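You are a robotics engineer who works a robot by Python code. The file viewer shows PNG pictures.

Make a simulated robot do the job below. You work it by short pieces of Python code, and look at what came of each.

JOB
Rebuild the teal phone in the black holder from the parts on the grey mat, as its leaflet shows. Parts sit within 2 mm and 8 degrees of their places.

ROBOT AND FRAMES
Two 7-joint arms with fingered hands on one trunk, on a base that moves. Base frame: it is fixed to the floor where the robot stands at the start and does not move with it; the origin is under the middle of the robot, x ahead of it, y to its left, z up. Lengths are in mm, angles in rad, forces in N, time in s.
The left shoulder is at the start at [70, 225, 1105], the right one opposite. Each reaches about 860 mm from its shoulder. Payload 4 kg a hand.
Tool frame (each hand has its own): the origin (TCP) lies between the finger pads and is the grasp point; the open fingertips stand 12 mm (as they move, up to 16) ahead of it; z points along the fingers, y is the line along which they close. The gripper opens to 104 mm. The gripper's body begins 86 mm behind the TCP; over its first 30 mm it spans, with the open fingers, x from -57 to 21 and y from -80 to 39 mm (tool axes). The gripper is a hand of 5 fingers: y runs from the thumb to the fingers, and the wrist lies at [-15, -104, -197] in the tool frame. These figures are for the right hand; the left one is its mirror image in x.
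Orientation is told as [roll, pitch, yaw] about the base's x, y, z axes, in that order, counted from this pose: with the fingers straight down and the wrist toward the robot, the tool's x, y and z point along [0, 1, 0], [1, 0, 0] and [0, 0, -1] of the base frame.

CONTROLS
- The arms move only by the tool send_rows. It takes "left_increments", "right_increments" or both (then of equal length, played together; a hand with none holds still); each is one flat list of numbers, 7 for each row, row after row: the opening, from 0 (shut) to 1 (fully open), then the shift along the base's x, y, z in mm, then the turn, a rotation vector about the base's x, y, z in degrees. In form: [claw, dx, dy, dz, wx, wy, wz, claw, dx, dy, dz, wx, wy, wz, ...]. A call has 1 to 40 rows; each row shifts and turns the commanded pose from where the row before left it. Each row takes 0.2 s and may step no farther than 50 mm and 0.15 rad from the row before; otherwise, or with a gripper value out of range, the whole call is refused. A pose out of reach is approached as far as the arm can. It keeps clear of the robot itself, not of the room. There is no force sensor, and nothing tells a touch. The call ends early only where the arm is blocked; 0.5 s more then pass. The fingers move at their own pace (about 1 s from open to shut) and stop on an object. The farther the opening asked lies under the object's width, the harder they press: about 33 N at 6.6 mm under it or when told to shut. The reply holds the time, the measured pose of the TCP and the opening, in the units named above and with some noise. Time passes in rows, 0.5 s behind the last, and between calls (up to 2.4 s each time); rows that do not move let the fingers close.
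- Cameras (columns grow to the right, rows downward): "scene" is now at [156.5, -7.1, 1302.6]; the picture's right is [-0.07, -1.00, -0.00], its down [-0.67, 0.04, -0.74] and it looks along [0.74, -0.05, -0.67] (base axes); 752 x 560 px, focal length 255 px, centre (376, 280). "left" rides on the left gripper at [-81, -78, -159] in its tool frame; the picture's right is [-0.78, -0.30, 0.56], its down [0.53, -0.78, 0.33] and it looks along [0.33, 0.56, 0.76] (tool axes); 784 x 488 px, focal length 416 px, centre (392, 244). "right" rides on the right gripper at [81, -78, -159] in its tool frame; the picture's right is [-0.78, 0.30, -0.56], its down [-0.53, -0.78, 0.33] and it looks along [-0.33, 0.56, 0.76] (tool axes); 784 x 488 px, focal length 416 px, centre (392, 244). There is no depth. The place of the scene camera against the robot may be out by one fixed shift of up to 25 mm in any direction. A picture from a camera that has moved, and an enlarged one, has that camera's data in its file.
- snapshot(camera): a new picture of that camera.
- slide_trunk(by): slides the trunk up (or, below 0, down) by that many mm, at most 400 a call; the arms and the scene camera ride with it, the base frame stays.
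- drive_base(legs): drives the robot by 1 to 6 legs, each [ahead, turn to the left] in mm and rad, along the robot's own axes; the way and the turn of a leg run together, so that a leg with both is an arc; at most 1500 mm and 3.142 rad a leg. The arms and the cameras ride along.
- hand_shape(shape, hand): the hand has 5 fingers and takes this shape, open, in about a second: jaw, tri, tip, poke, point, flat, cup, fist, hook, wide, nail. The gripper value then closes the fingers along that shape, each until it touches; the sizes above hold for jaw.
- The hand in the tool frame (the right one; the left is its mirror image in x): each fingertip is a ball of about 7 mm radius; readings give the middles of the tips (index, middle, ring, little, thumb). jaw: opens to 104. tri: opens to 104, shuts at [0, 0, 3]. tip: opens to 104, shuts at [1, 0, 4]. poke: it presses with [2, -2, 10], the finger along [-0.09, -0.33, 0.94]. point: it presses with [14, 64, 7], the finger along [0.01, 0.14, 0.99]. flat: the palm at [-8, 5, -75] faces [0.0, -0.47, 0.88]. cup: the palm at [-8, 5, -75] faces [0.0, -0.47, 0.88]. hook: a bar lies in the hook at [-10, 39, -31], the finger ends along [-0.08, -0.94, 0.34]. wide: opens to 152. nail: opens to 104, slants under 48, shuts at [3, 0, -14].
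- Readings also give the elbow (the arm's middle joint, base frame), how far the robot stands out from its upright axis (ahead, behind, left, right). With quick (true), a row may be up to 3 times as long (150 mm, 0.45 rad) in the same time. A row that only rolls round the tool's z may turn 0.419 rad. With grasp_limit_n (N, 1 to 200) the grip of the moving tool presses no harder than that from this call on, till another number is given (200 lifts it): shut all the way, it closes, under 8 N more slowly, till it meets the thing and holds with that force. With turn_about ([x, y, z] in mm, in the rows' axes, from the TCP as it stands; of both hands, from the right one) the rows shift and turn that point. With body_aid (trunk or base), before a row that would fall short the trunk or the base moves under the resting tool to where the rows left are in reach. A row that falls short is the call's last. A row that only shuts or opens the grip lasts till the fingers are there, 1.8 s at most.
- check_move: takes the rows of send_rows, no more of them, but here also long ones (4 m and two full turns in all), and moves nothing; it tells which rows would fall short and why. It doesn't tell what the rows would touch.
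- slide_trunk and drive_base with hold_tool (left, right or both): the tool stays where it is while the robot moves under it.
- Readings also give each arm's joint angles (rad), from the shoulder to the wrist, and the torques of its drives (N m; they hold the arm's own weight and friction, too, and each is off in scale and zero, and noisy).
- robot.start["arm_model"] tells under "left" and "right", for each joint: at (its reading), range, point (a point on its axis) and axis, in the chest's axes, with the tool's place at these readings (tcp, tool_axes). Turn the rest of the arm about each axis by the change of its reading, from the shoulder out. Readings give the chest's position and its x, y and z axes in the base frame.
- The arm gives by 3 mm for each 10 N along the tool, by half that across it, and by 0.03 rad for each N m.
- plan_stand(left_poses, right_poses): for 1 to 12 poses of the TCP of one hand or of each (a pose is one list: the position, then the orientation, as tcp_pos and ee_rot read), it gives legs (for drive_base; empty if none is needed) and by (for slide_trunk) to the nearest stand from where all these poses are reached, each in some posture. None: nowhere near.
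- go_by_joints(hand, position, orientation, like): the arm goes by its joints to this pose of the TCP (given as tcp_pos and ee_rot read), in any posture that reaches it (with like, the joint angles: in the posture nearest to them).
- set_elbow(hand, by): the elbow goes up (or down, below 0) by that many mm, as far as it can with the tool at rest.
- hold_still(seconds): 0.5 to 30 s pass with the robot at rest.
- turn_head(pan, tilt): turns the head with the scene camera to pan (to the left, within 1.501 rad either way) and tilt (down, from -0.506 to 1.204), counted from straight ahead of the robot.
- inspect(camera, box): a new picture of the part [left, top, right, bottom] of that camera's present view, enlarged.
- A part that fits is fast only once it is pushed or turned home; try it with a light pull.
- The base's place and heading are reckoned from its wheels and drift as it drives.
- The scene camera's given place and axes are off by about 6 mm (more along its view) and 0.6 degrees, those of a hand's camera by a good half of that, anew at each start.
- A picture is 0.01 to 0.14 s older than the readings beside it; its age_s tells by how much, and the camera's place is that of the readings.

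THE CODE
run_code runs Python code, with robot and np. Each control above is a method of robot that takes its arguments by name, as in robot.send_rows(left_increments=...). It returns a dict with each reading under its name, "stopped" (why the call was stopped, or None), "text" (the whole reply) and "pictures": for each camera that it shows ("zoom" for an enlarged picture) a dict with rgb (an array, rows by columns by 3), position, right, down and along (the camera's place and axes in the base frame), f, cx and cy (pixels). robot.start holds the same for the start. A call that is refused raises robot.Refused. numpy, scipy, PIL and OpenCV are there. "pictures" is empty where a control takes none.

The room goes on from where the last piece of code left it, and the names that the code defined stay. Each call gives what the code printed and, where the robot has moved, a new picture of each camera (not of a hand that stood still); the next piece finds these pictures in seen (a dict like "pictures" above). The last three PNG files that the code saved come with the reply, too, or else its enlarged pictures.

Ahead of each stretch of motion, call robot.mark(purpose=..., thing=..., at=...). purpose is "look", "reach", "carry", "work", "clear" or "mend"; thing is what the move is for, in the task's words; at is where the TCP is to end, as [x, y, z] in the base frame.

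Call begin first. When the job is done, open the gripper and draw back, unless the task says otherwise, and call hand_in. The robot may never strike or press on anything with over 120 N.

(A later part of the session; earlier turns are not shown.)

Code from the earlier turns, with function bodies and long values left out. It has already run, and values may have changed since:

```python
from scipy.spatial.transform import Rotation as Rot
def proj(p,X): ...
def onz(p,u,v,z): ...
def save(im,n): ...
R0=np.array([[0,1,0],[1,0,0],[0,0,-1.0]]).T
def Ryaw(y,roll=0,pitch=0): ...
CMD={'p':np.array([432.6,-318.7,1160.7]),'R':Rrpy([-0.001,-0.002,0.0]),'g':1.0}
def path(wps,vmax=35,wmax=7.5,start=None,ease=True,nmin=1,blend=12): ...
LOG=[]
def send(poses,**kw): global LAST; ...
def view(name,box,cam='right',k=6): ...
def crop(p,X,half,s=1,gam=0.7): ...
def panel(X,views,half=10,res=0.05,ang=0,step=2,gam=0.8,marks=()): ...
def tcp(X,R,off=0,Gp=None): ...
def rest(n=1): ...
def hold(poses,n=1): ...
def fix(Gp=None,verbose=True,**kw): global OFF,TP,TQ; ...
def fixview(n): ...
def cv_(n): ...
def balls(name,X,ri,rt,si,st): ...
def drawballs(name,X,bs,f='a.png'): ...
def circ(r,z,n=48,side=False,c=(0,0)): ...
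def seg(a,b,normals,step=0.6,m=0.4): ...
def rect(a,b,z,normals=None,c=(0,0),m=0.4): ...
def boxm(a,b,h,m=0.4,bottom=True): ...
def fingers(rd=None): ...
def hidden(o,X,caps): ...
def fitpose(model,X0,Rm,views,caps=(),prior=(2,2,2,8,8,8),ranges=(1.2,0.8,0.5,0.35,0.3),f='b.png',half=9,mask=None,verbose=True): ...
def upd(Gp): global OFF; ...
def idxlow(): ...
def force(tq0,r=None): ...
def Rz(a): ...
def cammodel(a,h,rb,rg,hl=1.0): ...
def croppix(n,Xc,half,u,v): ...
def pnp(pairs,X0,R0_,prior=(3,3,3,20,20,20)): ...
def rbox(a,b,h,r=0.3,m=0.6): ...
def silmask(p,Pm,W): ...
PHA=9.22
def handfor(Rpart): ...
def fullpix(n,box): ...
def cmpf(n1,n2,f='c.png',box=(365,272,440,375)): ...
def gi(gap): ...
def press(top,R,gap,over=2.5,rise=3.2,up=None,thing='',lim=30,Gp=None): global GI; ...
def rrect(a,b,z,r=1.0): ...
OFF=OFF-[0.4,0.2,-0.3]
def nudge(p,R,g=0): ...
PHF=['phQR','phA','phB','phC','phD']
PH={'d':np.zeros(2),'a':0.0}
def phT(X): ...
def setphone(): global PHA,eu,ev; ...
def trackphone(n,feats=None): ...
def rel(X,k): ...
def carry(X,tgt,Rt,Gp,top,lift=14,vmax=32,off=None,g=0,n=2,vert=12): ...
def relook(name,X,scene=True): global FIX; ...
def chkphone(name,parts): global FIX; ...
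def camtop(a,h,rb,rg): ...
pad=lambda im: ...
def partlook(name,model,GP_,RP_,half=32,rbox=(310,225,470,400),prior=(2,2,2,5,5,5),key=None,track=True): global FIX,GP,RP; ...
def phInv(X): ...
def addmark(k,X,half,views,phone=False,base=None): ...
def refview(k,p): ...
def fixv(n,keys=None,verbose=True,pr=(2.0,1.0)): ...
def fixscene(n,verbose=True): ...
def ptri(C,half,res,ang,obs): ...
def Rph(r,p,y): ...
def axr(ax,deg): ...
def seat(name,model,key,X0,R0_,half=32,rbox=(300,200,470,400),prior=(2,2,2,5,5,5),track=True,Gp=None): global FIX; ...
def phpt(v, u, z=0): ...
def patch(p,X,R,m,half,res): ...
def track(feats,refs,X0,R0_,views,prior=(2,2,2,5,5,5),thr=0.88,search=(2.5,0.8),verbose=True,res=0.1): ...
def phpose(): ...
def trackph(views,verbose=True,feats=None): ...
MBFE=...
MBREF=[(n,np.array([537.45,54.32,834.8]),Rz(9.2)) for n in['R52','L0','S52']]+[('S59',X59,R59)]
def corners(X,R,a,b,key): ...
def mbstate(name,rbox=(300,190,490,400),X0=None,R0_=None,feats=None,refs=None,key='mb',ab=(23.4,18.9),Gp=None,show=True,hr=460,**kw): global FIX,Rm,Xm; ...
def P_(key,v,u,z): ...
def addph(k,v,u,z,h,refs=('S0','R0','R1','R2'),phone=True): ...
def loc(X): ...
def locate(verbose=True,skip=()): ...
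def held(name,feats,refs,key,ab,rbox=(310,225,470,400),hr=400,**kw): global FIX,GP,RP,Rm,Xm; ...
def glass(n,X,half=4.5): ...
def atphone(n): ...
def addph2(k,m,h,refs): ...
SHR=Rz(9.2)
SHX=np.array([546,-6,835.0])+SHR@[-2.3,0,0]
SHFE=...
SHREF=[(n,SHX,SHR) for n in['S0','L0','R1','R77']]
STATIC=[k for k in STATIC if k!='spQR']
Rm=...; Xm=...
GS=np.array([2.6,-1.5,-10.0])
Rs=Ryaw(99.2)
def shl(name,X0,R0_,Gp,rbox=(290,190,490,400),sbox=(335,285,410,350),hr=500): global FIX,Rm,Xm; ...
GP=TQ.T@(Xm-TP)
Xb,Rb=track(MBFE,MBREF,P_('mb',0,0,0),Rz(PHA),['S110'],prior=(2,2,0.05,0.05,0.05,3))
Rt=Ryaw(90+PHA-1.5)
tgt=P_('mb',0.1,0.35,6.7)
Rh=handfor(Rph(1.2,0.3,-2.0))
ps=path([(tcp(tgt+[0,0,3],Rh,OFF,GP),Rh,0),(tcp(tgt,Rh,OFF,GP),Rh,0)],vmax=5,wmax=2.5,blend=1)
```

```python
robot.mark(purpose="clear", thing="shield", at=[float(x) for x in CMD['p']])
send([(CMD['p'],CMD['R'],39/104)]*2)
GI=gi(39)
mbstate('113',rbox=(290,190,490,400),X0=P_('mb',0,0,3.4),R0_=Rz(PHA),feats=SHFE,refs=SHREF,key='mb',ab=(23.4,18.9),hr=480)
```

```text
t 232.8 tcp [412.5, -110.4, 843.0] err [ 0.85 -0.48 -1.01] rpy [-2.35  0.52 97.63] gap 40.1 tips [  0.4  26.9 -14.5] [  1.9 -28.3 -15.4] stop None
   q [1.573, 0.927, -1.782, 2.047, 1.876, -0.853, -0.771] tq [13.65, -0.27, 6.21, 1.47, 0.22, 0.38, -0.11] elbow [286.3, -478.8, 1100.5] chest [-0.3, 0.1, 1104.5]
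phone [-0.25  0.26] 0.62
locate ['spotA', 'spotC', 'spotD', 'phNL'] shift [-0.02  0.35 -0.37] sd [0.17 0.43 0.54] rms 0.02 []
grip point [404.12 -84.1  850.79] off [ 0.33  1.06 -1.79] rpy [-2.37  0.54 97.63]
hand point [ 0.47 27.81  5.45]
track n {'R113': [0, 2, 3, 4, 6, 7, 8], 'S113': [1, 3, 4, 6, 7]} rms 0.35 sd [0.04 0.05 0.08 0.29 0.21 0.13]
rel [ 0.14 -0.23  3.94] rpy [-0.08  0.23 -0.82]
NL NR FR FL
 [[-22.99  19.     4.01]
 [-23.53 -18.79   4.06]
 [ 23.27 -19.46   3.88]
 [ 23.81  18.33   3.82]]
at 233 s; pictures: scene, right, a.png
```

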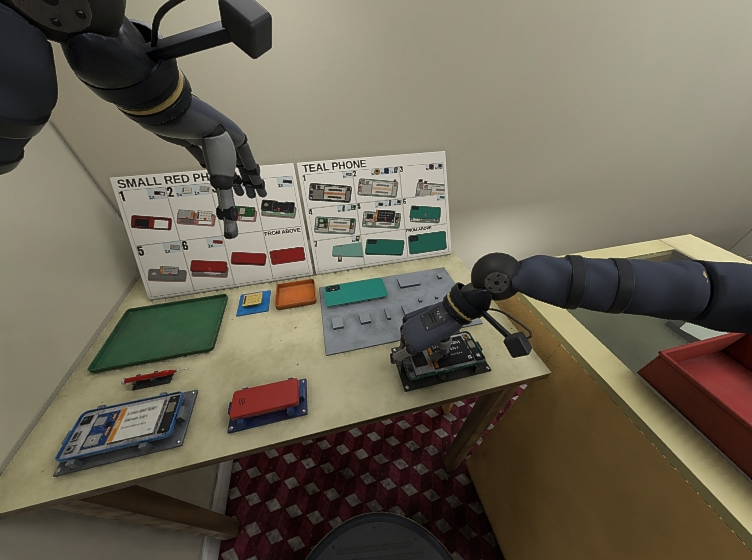

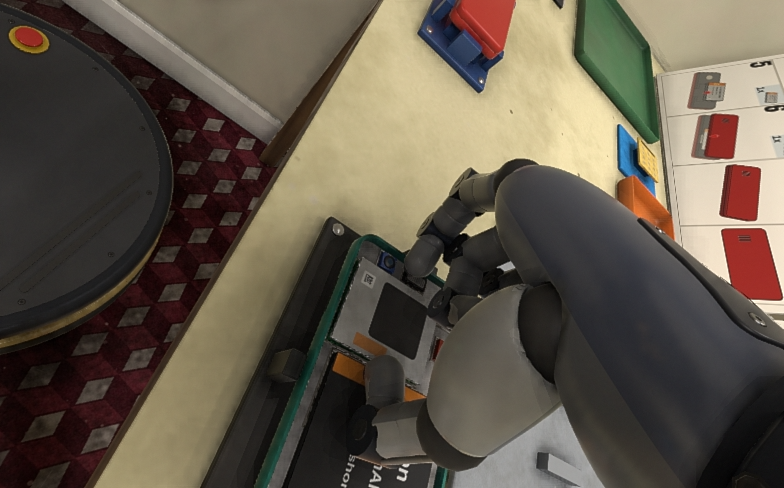

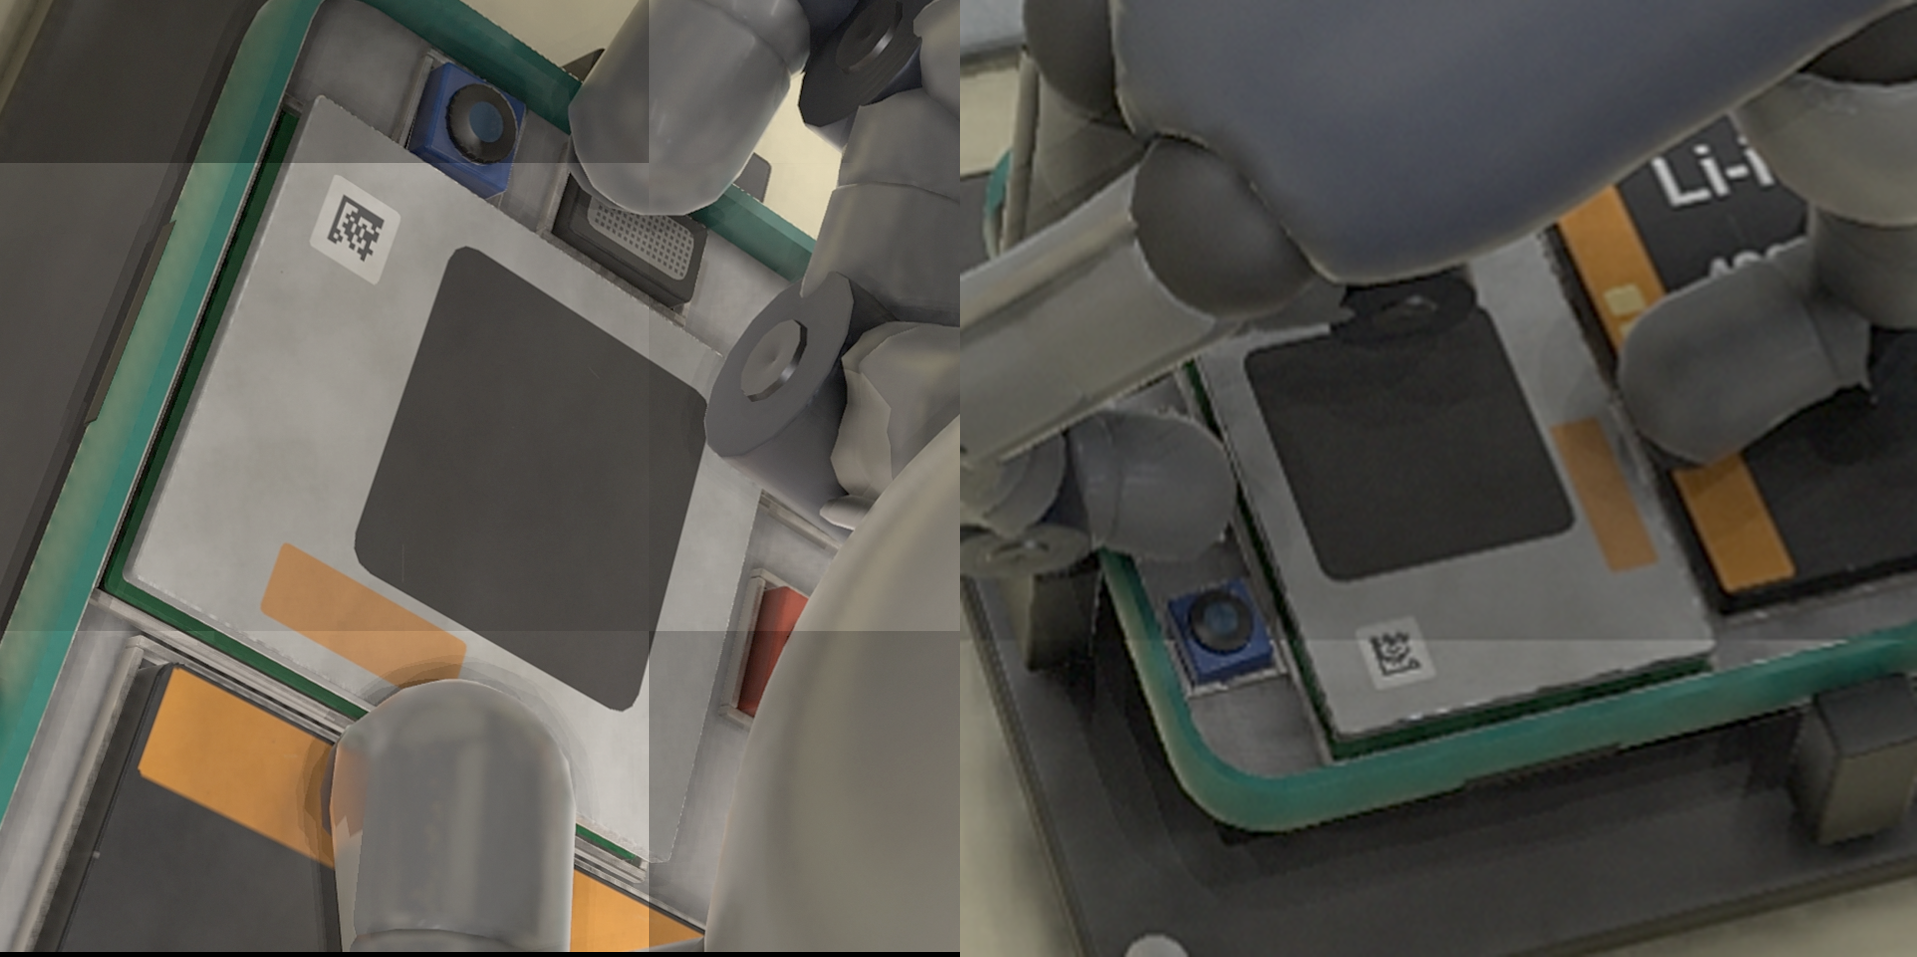

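```python
PH.update(d=np.array([-0.1,0.3]),a=0.45); setphone()
Rh=Rz(99.0)@Rot.from_euler('y',3.0,degrees=True).as_matrix()@R0
print('thumb - index height',(Rh@np.array([4.5,-24.3,-8.8]))[2]-(Rh@gi(39))[2])
X=press(P_('mb',0.0,0.0,4.0),Rh,39,over=5.5,rise=3.6,thing='shield')
mbstate('114',rbox=(290,190,490,400),X0=P_('mb',0,0,2.8),R0_=Rz(PHA),feats=SHFE,refs=SHREF,key='mb',ab=(23.4,18.9),hr=480)
```

```text
thumb - index height 2.406604713947689
t 235.1 tcp [415.9, -136.5, 841.2] err [-0.61  1.02  3.23] rpy [-0.06  2.69 98.72] gap 39.1 tips [  2.5  25.2 -14.8] [  2.8 -26.7 -15. ] stop None
   q [1.566, 0.951, -1.766, 1.995, 1.932, -0.949, -0.853] tq [10.6, 0.0, 3.61, 0.85, -0.44, -0.41, -0.25] elbow [277.3, -479.1, 1101.2] chest [-0.5, 0.2, 1104.0]
locate ['spot7', 'spotA', 'spotB', 'spotC', 'spotD', 'scrNL', 'phNL', 'pBlu'] shift [0.76 0.89 1.34] sd [0.11 0.26 0.34] rms 0.08 [('phNL', [0.15, 0.26])]
grip point [ 408.95 -109.62  847.72] off [0.54 2.92 2.09] rpy [ 0.06  2.69 98.82]
tip vs top [ 0.21  1.86 -1.62] force [0.27 1.9  7.31]
phone [-0.12  0.35] 0.49
locate ['spot7', 'spotA', 'spotB', 'spotC', 'spotD', 'scrNL', 'phNL', 'pBlu'] shift [0.7  0.94 1.3 ] sd [0.11 0.26 0.33] rms 0.05 []
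grip point [ 408.9  -109.58  847.68] off [0.49 2.97 2.06] rpy [ 0.05  2.69 98.81]
hand point [0.54 1.81 2.34]
track n {'R114': [0, 3, 4, 5, 6, 7, 8], 'S114': [0, 2, 3, 4, 5, 6, 7]} rms 0.7 sd [0.03 0.04 0.08 0.3  0.33 0.12]
rel [ 0.13 -0.08  2.7 ] rpy [ 0.08 -0.11 -0.64]
NL NR FR FL
 [[-23.06  19.08   2.68]
 [-23.48 -18.72   2.63]
 [ 23.32 -19.24   2.72]
 [ 23.74  18.56   2.77]]
at 235 s; pictures: scene, right, a.png
```

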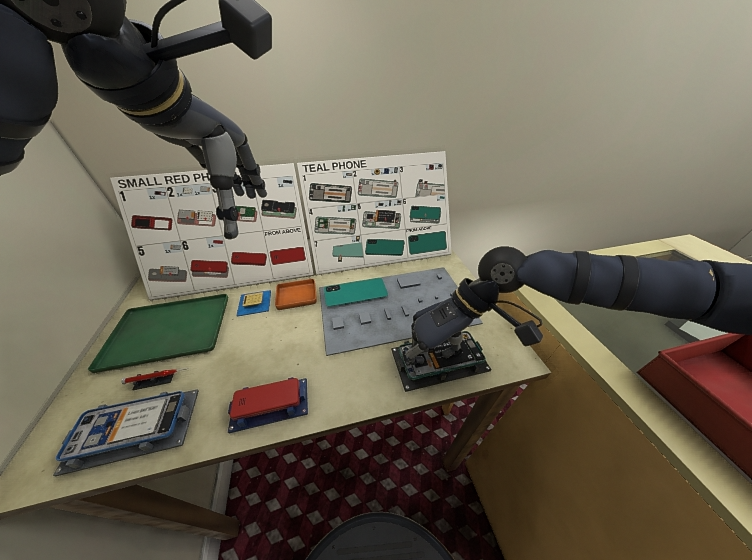

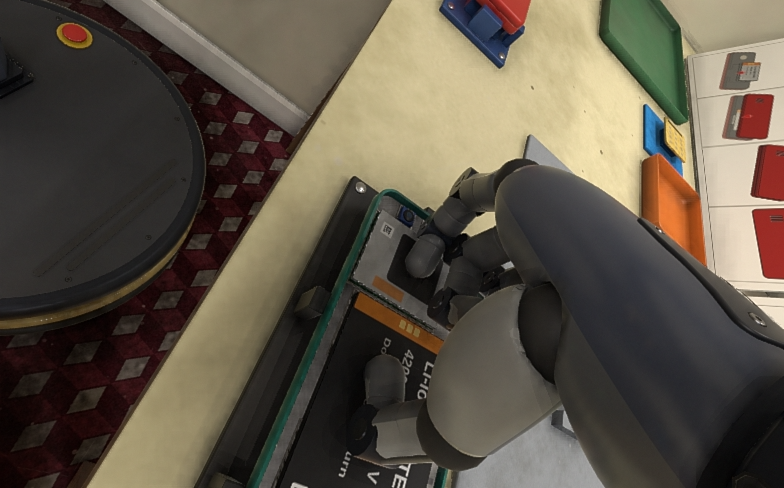

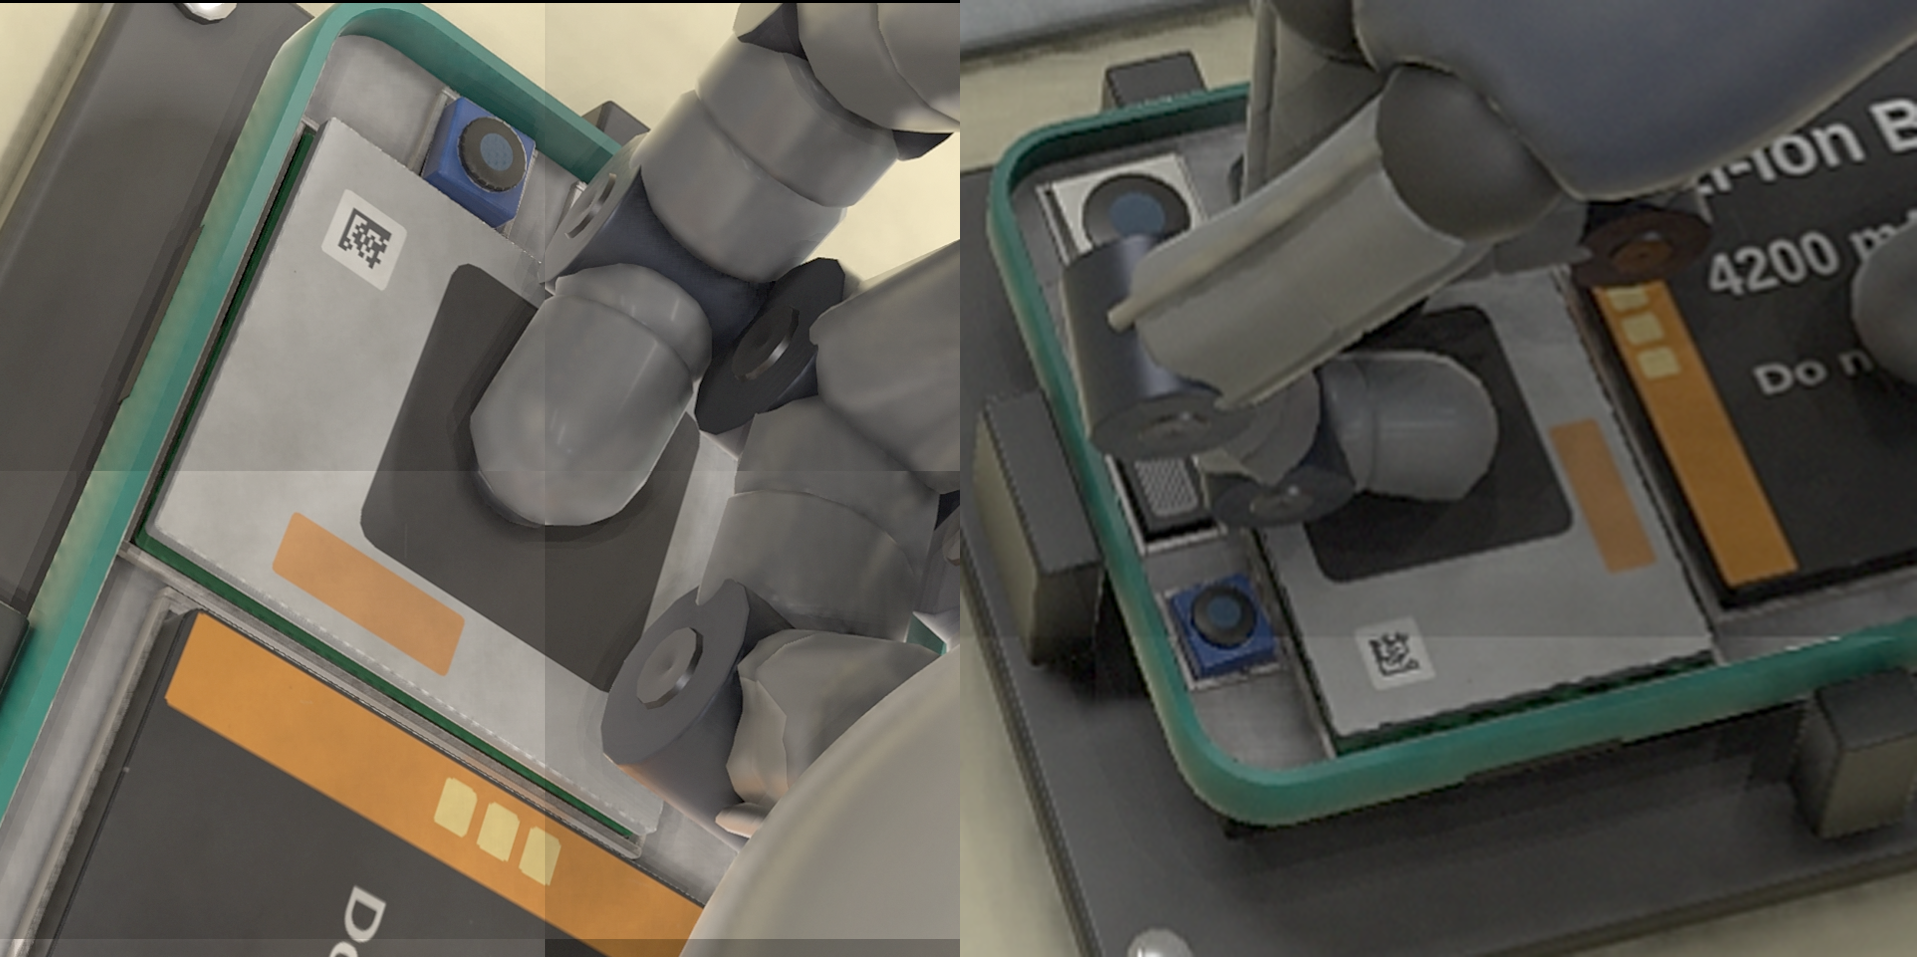

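```python
tq0=np.array(LOG[-2][1]['right_joint torques'])
X0c=CMD['p']+CMD['R']@GI; Rh2=Rz(99.0)@Rot.from_euler('y',4.0,degrees=True).as_matrix()@R0; g=CMD['g']
send([(tcp(X0c+[0,0,-1.5],Rh2,0,GI),Rh2,g),(tcp(X0c+[0,0,-3.0],Rh2,0,GI),Rh2,g)]); print('force',force(tq0))
mbstate('115',rbox=(290,190,490,400),X0=Xm,R0_=Rm,feats=SHFE,refs=SHREF,key='mb',ab=(23.4,18.9),hr=480)
```

```text
t 236.0 tcp [417.5, -135.7, 841.2] err [0.97 1.95 5.77] rpy [ 0.    2.92 98.72] gap 37.7 tips [  2.3  24.8 -15.1] [  0.7 -26.3 -15.3] stop None
   q [1.567, 0.948, -1.766, 1.993, 1.929, -0.951, -0.846] tq [8.3, 0.34, 1.45, 0.29, -1.04, -0.79, -0.35] elbow [279.5, -481.4, 1101.1] chest [-0.3, 0.6, 1105.9]
force [-0.27  2.53 13.92]
phone [-0.14  0.33] 0.5
locate ['spot7', 'spotA', 'spotB', 'spotC', 'spotD', 'scrNL', 'phNL', 'pBlu'] shift [ 0.25  1.04 -0.22] sd [0.11 0.26 0.32] rms 0.07 []
grip point [ 408.83 -108.98  848.23] off [0.42 3.56 5.6 ] rpy [ 0.06  2.9  98.71]
hand point [0.61 2.42 2.89]
track n {'R115': [0, 3, 4, 5, 6, 7, 8], 'S115': [2, 3, 4, 5, 6, 7]} rms 0.61 sd [0.03 0.04 0.08 0.3  0.33 0.12]
rel [ 0.13 -0.08  2.69] rpy [ 0.11 -0.17 -0.65]
NL NR FR FL
 [[-23.05  19.09   2.66]
 [-23.48 -18.71   2.59]
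 [ 23.32 -19.24   2.73]
 [ 23.75  18.56   2.8 ]]
at 236 s; pictures: scene, a.png
```

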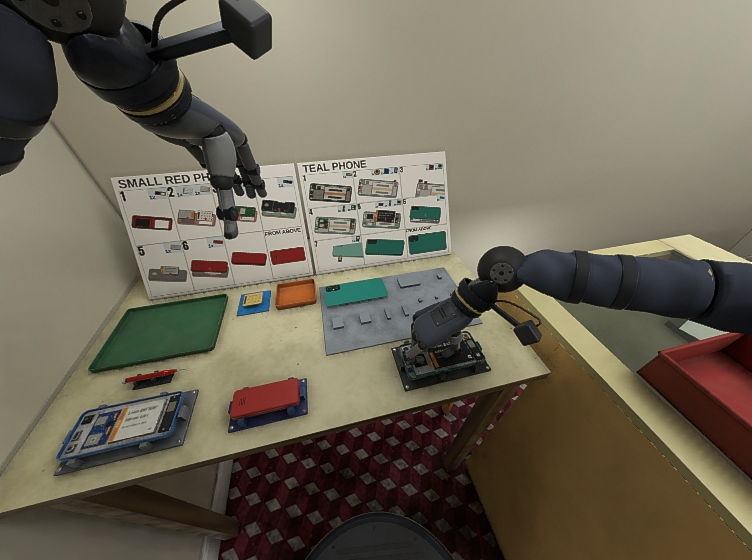

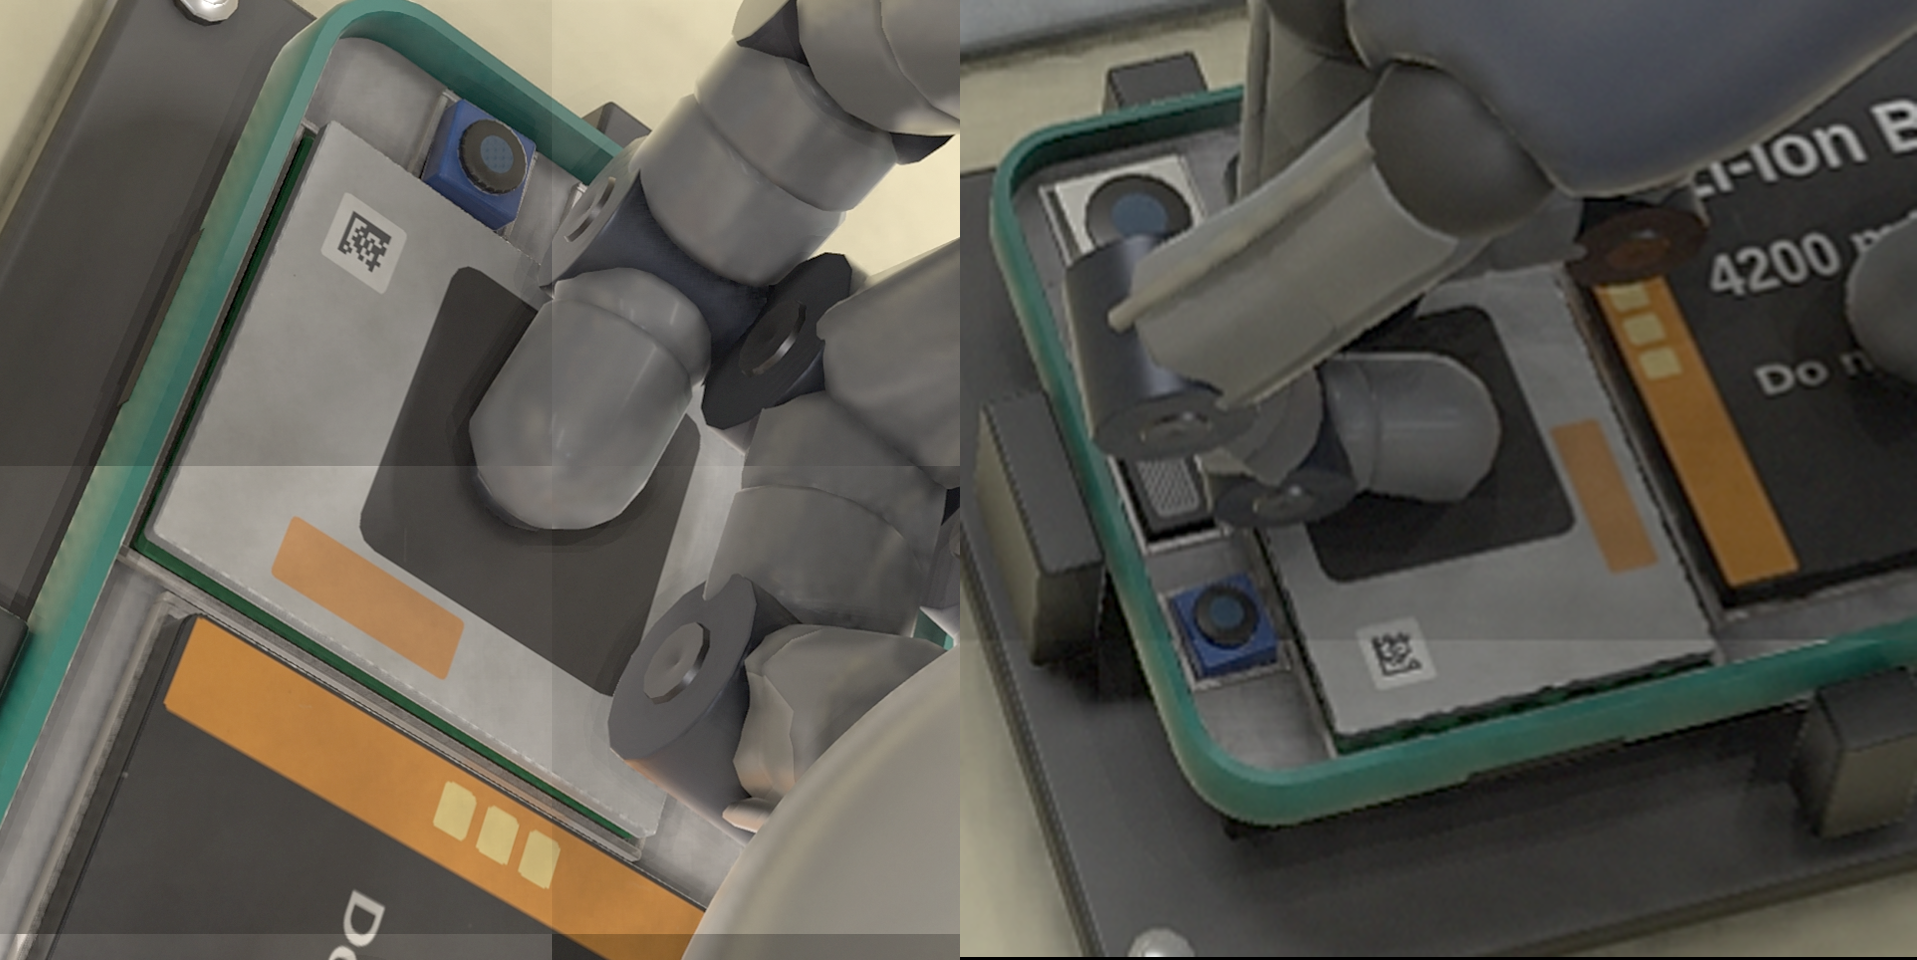

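```python
FIX=STATIC
view('S116',[315,260,470,360],'scene'); fixscene('S116')
try:
    view('L116',[0,0,784,488],'left',k=1)
except Exception as e: print(e)
C=np.array([636,15,836.0])
for n in ['S0','L0','R0','R1','R77','L52','S116']:
    p=cv_(n); print(n,np.round(p['position']),p['rgb'].shape,proj(p,[C+Rz(9.2)@[a,b,0] for a,b in((-37,-79),(37,-79),(37,79),(-37,79))]).round(0).tolist())
ims=[panel(C,[n],(45,88),0.12,9.2,step=10,marks=[(37,79)]) for n in['S116','L0']]
save(np.vstack(ims),'a.png')
```

```text
S116 marks ['spot1', 'spot2', 'spot3', 'spot4', 'spot5', 'covL', 'covR'] x [ 0.37  0.31  0.12 -0.18  0.17 -0.23] rms 0.36
S0 [ 151.   -9. 1298.] (1530, 1620, 3) [[589.0, 899.0], [547.0, 789.0], [203.0, 845.0], [217.0, 964.0]]
L0 [ 404.   63. 1305.] (2400, 2124, 3) [[1519.0, 1021.0], [1193.0, 797.0], [533.0, 1347.0], [770.0, 1606.0]]
R0 [ 356. -238. 1316.] (2760, 2100, 3) [[545.0, 740.0], [743.0, 469.0], [-281.0, -67.0], [-611.0, 200.0]]
R1 [ 377. -300. 1175.] (2520, 2400, 3) [[1781.0, 990.0], [2080.0, 1003.0], [1879.0, 349.0], [1582.0, 277.0]]
R77 [ 595. -217. 1020.] (2700, 2040, 3) [[1133.0, 1146.0], [1720.0, 1556.0], [1984.0, 642.0], [1578.0, 272.0]]
L52 [ 404.   63. 1305.] (924, 762, 3) [[805.0, -252.0], [479.0, -477.0], [-182.0, 74.0], [55.0, 333.0]]
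S116 [ 149.   -8. 1298.] (600, 930, 3) [[439.0, 209.0], [397.0, 99.0], [54.0, 154.0], [68.0, 273.0]]
at 236 s; pictures: a.png
```

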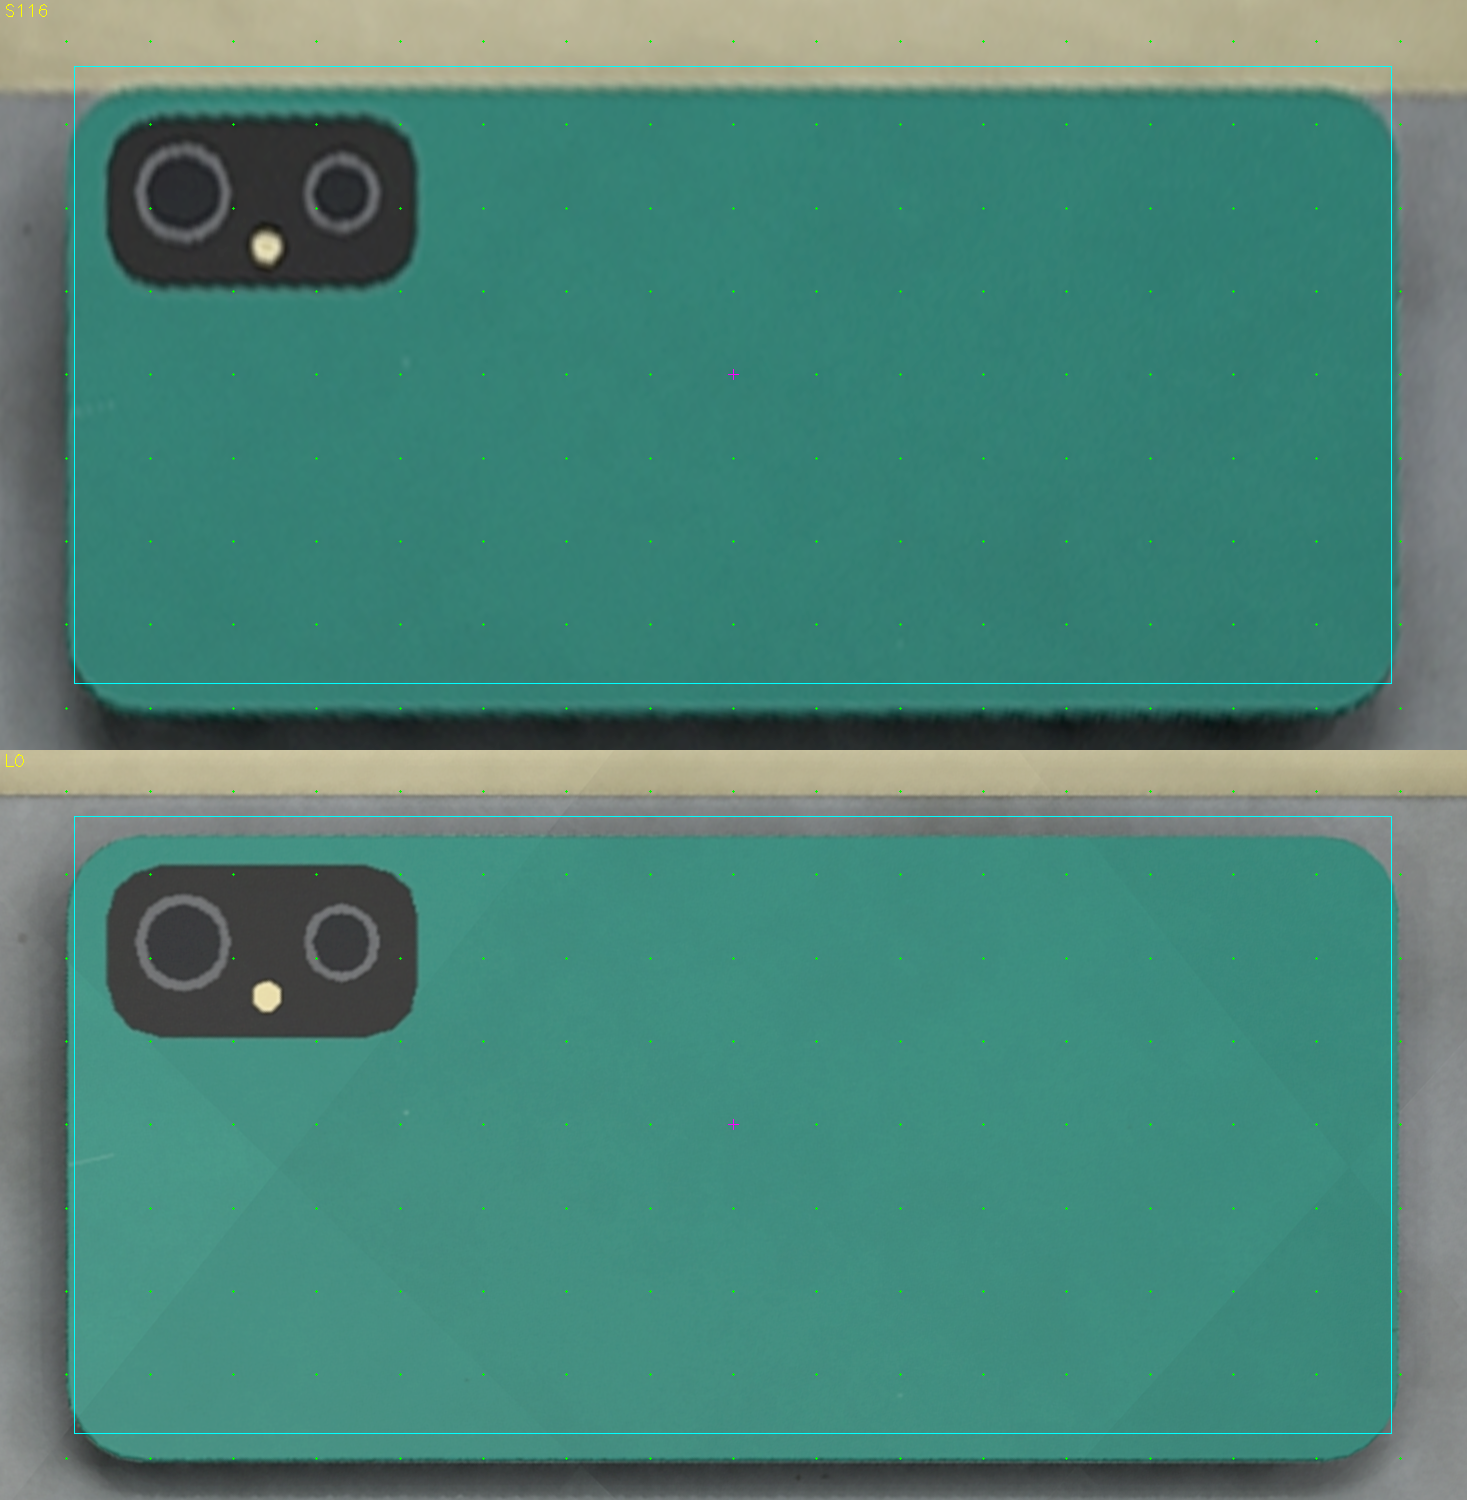

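```python
CVX=C+Rz(9.2)@[-2.65,0.05,-1.0]; CVR=Rz(9.2); print(CVX)
a,_=crop(cv_('R77'),CVX+Rz(9.2)@[-20,-60,0],520,1.5,0.7); save(a,'a.png')
a,_=crop(cv_('L0'),CVX+Rz(9.2)@[-37,0,0],420,2,0.6); save(a[500:1300],'b.png')
for c,r in LOG:
    if r['right_shape']=='tri':
        f=r['right_fingertips']; print(r['time_s'],np.round(c['p'],1),round(c['g']*104,1),r['right_tcp_pos'],np.round(np.degrees(r['right_ee_rot']),1),r['right_finger_gap'],f[0],f[1],f[2],f[4])
```

```text
[633.38  14.63 835.  ]
179.6 [ 662.7 -130.8  844.4] 91.0 [664.5, -132.3, 843.8] [-0.1  0.1 99.2] 90.7 [9.2, 52.2, 4.2] [-9.3, 53.2, 4.2] [-24.2, -6.8, -55.8] [0.3, -53.4, 3.1]
180.9 [ 662.7 -130.8  844.4] 0 [662.8, -132.5, 844.1] [-0.1  0.1 99.1] 76.1 [8.9, 45.5, 4.8] [-8.3, 44.5, 3.8] [-25.3, -7.1, -59.1] [0.2, -44.9, 2.3]
182.0 [ 662.7 -130.8  858.4] 0.0 [663.2, -130.7, 857.6] [ 0.  -0.1 99.1] 50.4 [9.1, 33.1, 3.7] [-8.7, 33.4, 3.6] [-25.8, -7.2, -54.5] [-0.2, -30.4, 3.5]
185.9 [ 662.5 -131.2  841.2] 91.0 [662.8, -131.5, 839.4] [ 0.  -0.1 99.1] 91.8 [9.0, 52.7, 4.0] [-9.1, 52.6, 3.8] [-25.8, -7.2, -54.5] [-0.3, -54.8, 2.5]
187.2 [ 662.5 -131.2  841.2] 0 [662.8, -131.7, 839.6] [ 0.1 -0.1 99. ] 80.1 [7.8, 46.1, 5.5] [-9.8, 46.0, 4.0] [-23.4, -6.8, -57.7] [0.1, -47.2, 3.6]
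188.3 [ 662.5 -131.2  855.2] 0.0 [661.4, -131.9, 853.5] [ 0.1 -0.1 99. ] 79.4 [9.5, 46.0, 4.3] [-9.1, 44.9, 4.0] [-25.1, -6.1, -65.1] [0.1, -47.2, 3.6]
191.8 [ 428.9 -171.1  865.5] 0.0 [429.1, -170.5, 863.8] [-0.8 -0.1 99.9] 79.4 [9.5, 46.0, 4.3] [-9.1, 44.9, 4.0] [-25.2, -5.3, -66.0] [0.1, -47.2, 3.6]
193.0 [ 428.4 -172.   859.2] 0.0 [428.2, -172.4, 857.6] [ -0.8  -0.1 100. ] 77.1 [9.5, 46.0, 4.3] [-9.1, 44.9, 4.0] [-24.9, -4.9, -65.6] [-0.2, -48.4, 2.8]
193.5 [ 428.4 -172.1  859.2] 0 [428.1, -172.4, 857.8] [-0.9  0.1 99.6] 78.3 [9.5, 46.0, 4.3] [-8.1, 44.4, 3.8] [-25.7, -4.2, -64.6] [-0.2, -48.4, 2.8]
194.0 [ 429.  -172.   859.2] 0 [428.1, -172.4, 857.8] [-0.9  0.1 99.6] 78.3 [9.5, 46.0, 4.3] [-7.9, 46.3, 3.9] [-25.7, -4.2, -64.6] [-0.2, -48.4, 2.8]
195.5 [ 429.5 -171.9  859.2] 87.0 [428.4, -172.8, 857.7] [-0.9  0.2 99.5] 86.0 [8.4, 50.5, 3.6] [-8.7, 50.1, 4.6] [-25.7, -4.2, -64.6] [0.5, -51.6, 3.0]
197.3 [ 475.5 -185.8  862.1] 87.0 [475.2, -186.2, 859.2] [-0.7  0.3 99.6] 87.2 [8.0, 51.1, 3.7] [-7.8, 51.4, 4.2] [-26.0, -7.0, -55.7] [0.5, -51.6, 3.0]
198.4 [ 471.1 -185.1  860.8] 87.0 [471.7, -185.1, 859.2] [-0.7  0.3 99.6] 87.2 [8.0, 51.1, 3.7] [-7.8, 51.4, 4.2] [-26.0, -7.0, -55.7] [0.5, -51.6, 3.0]
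200.9 [ 429.  -172.2  858.4] 46.0 [429.9, -172.5, 859.5] [-0.8  0.2 99.5] 44.1 [7.5, 28.9, 3.2] [-9.1, 30.1, 3.4] [-26.0, -7.0, -55.7] [0.0, -30.0, 3.9]
201.8 [ 429.  -172.2  856. ] 46.0 [430.1, -172.7, 859.6] [-0.9  0.1 99.4] 48.2 [7.8, 31.2, 3.8] [-9.1, 30.1, 3.4] [-26.0, -7.0, -55.7] [-0.3, -32.6, 3.4]
204.0 [ 562.8 -103.1  860. ] 104.0 [562.6, -102.6, 859.3] [ 0.   0.1 98.9] 97.7 [8.3, 55.3, 3.9] [-8.3, 59.0, 3.8] [-24.6, -7.3, -55.5] [0.1, -59.4, 1.4]
at 236 s; pictures: a.png, b.png
```

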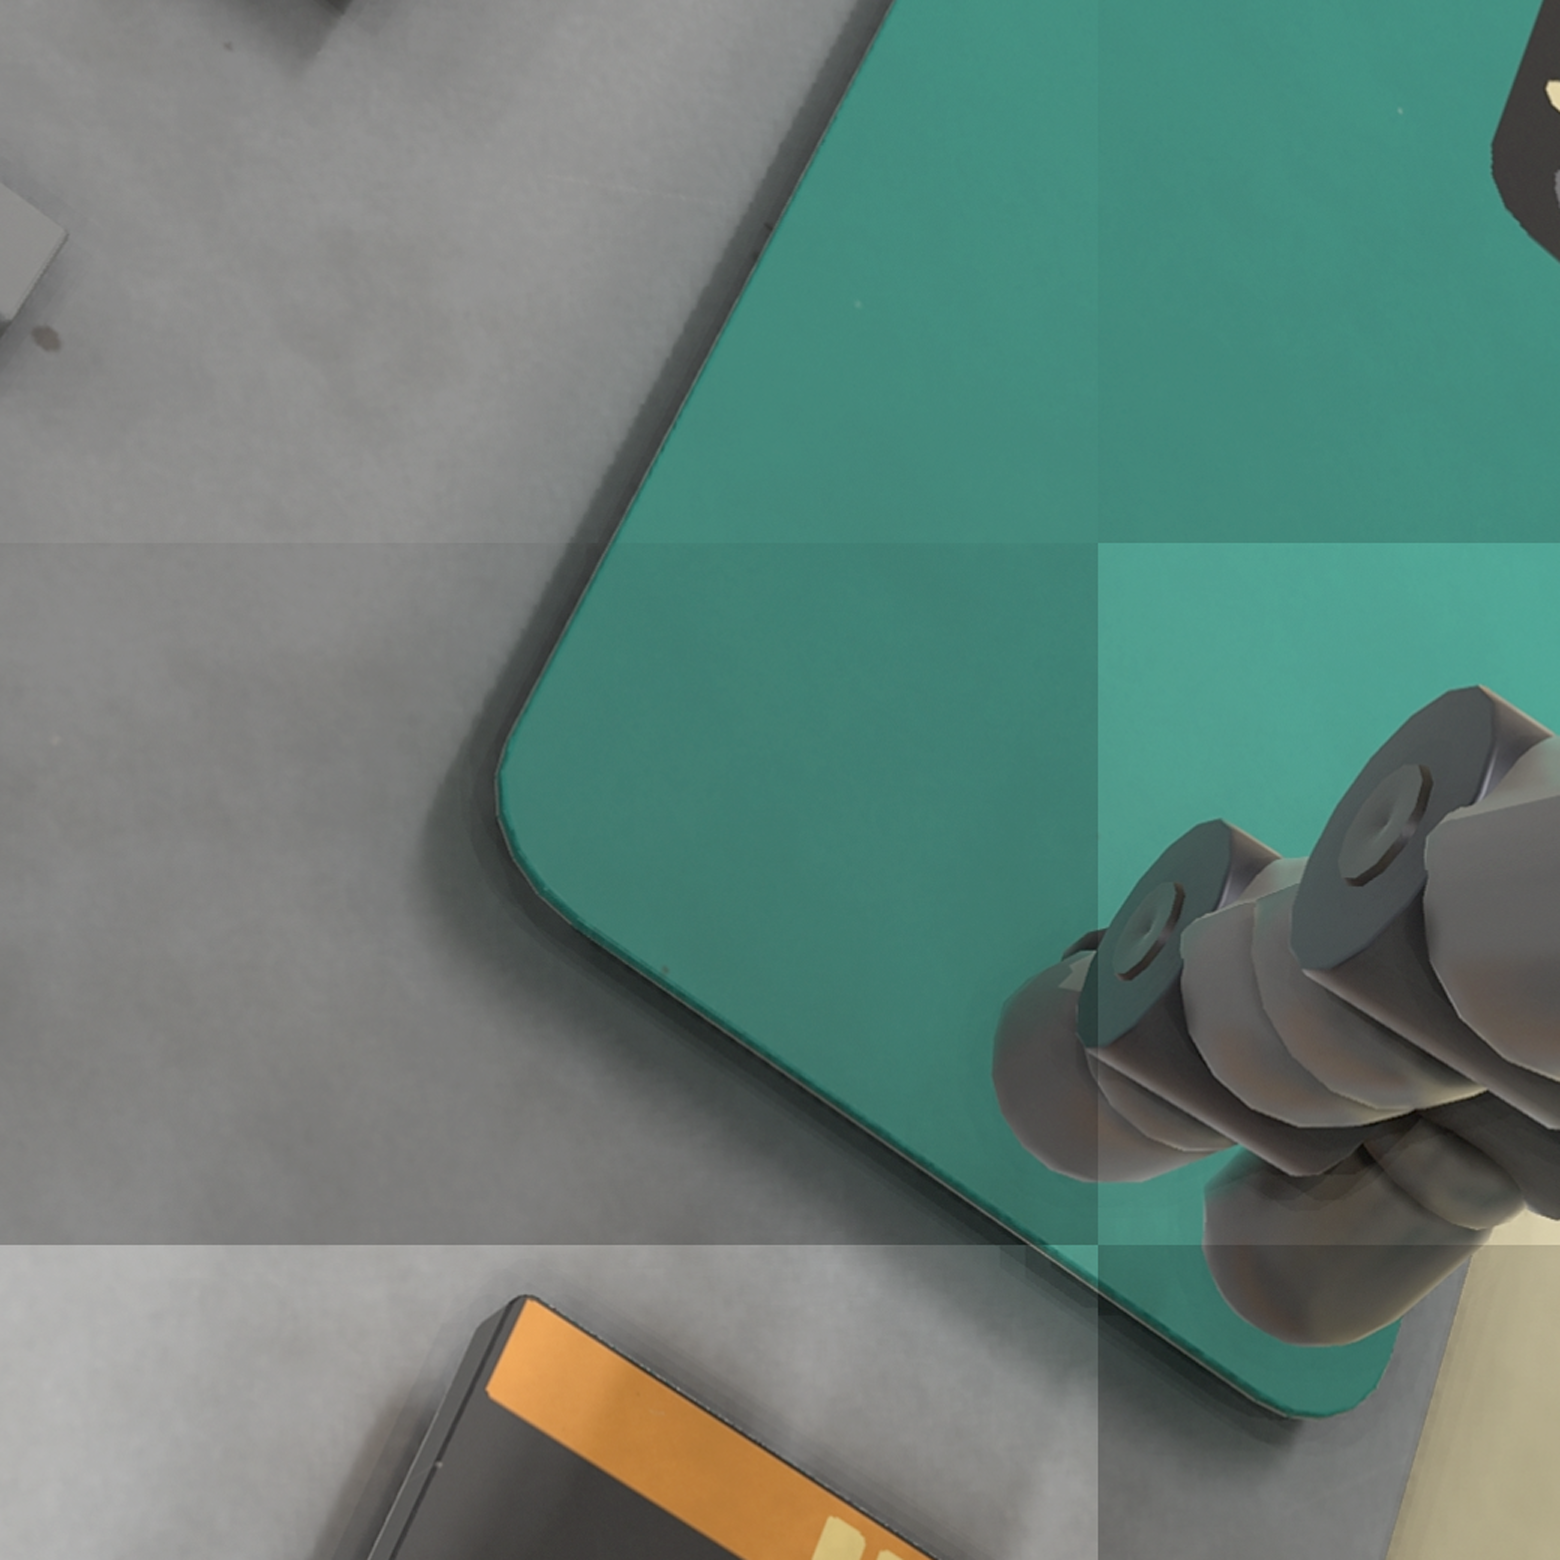

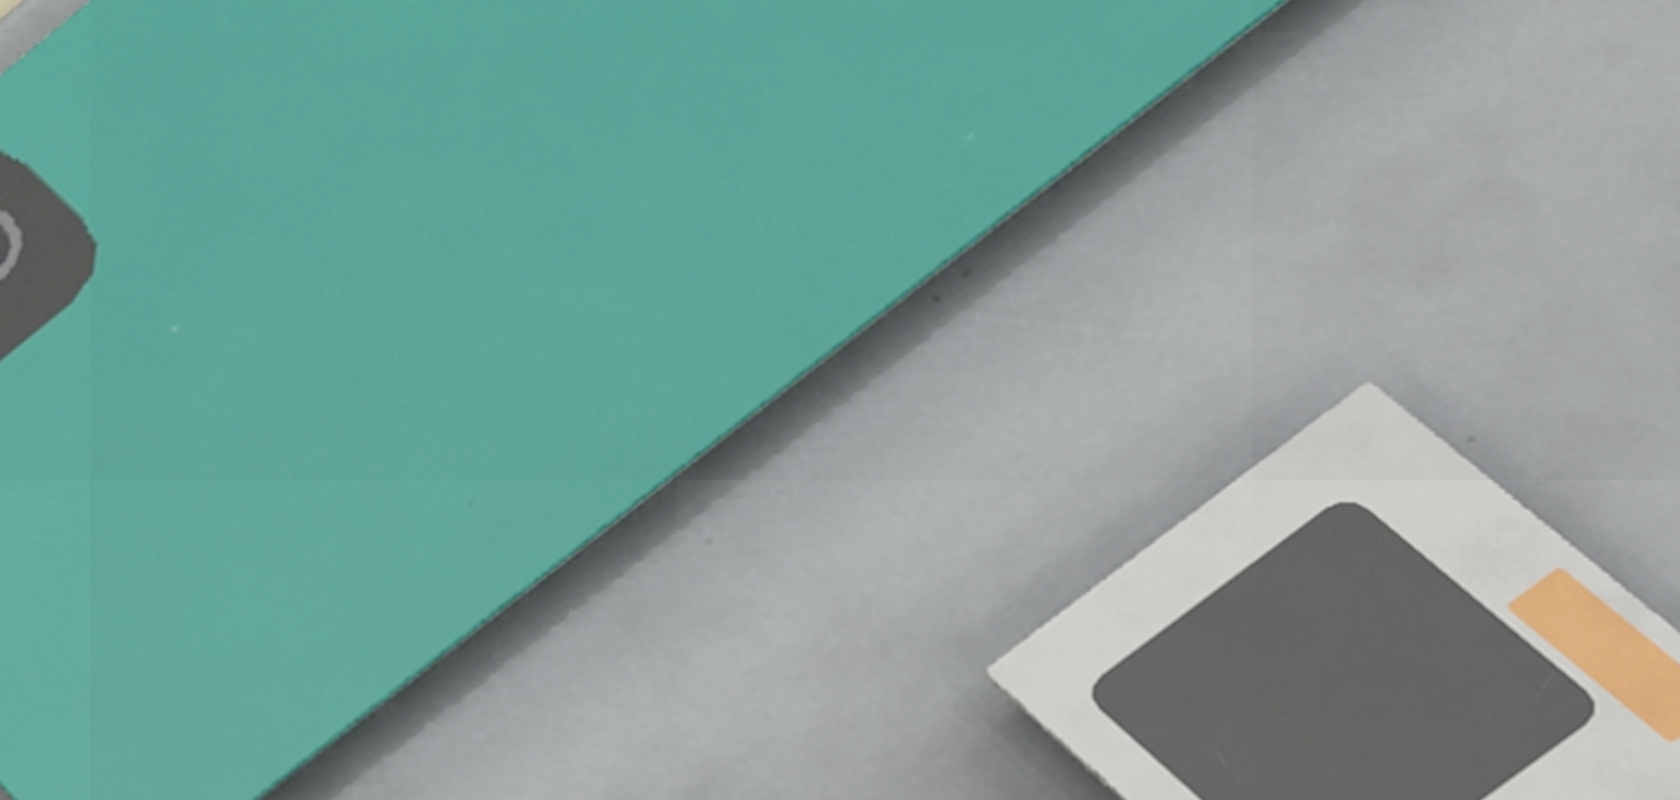

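```python
p=cv_('S116')
for px in [(10,84),(300,30),(450,8)]:
    X=onz(p,*px,822); print('leaflet foot',X,Rz(9.2).T@(X-CVX))
rows=[]
for (a,b) in [(37,60),(-37,-40),(0,79.7),(-20,-79.7)]:
    rows.append(panel(CVX+Rz(9.2)@[a,b,1.0],['L0','S116','R77','R1','S0'],(2.5,4),0.025,9.2,step=1))
save(np.vstack(rows),'a.png')
save(panel(CVX+Rz(9.2)@[24,56,1.0],['L0','R77'],(14,24),0.06,9.2,step=2),'b.png')
```

```text
leaflet foot [727.88 127.44 822.  ] [111.32  96.25 -13.  ]
leaflet foot [758.81 -14.42 822.  ] [119.18 -48.73 -13.  ]
leaflet foot [770.81 -91.82 822.  ] [ 118.65 -127.05  -13.  ]
at 236 s; pictures: a.png, b.png
```

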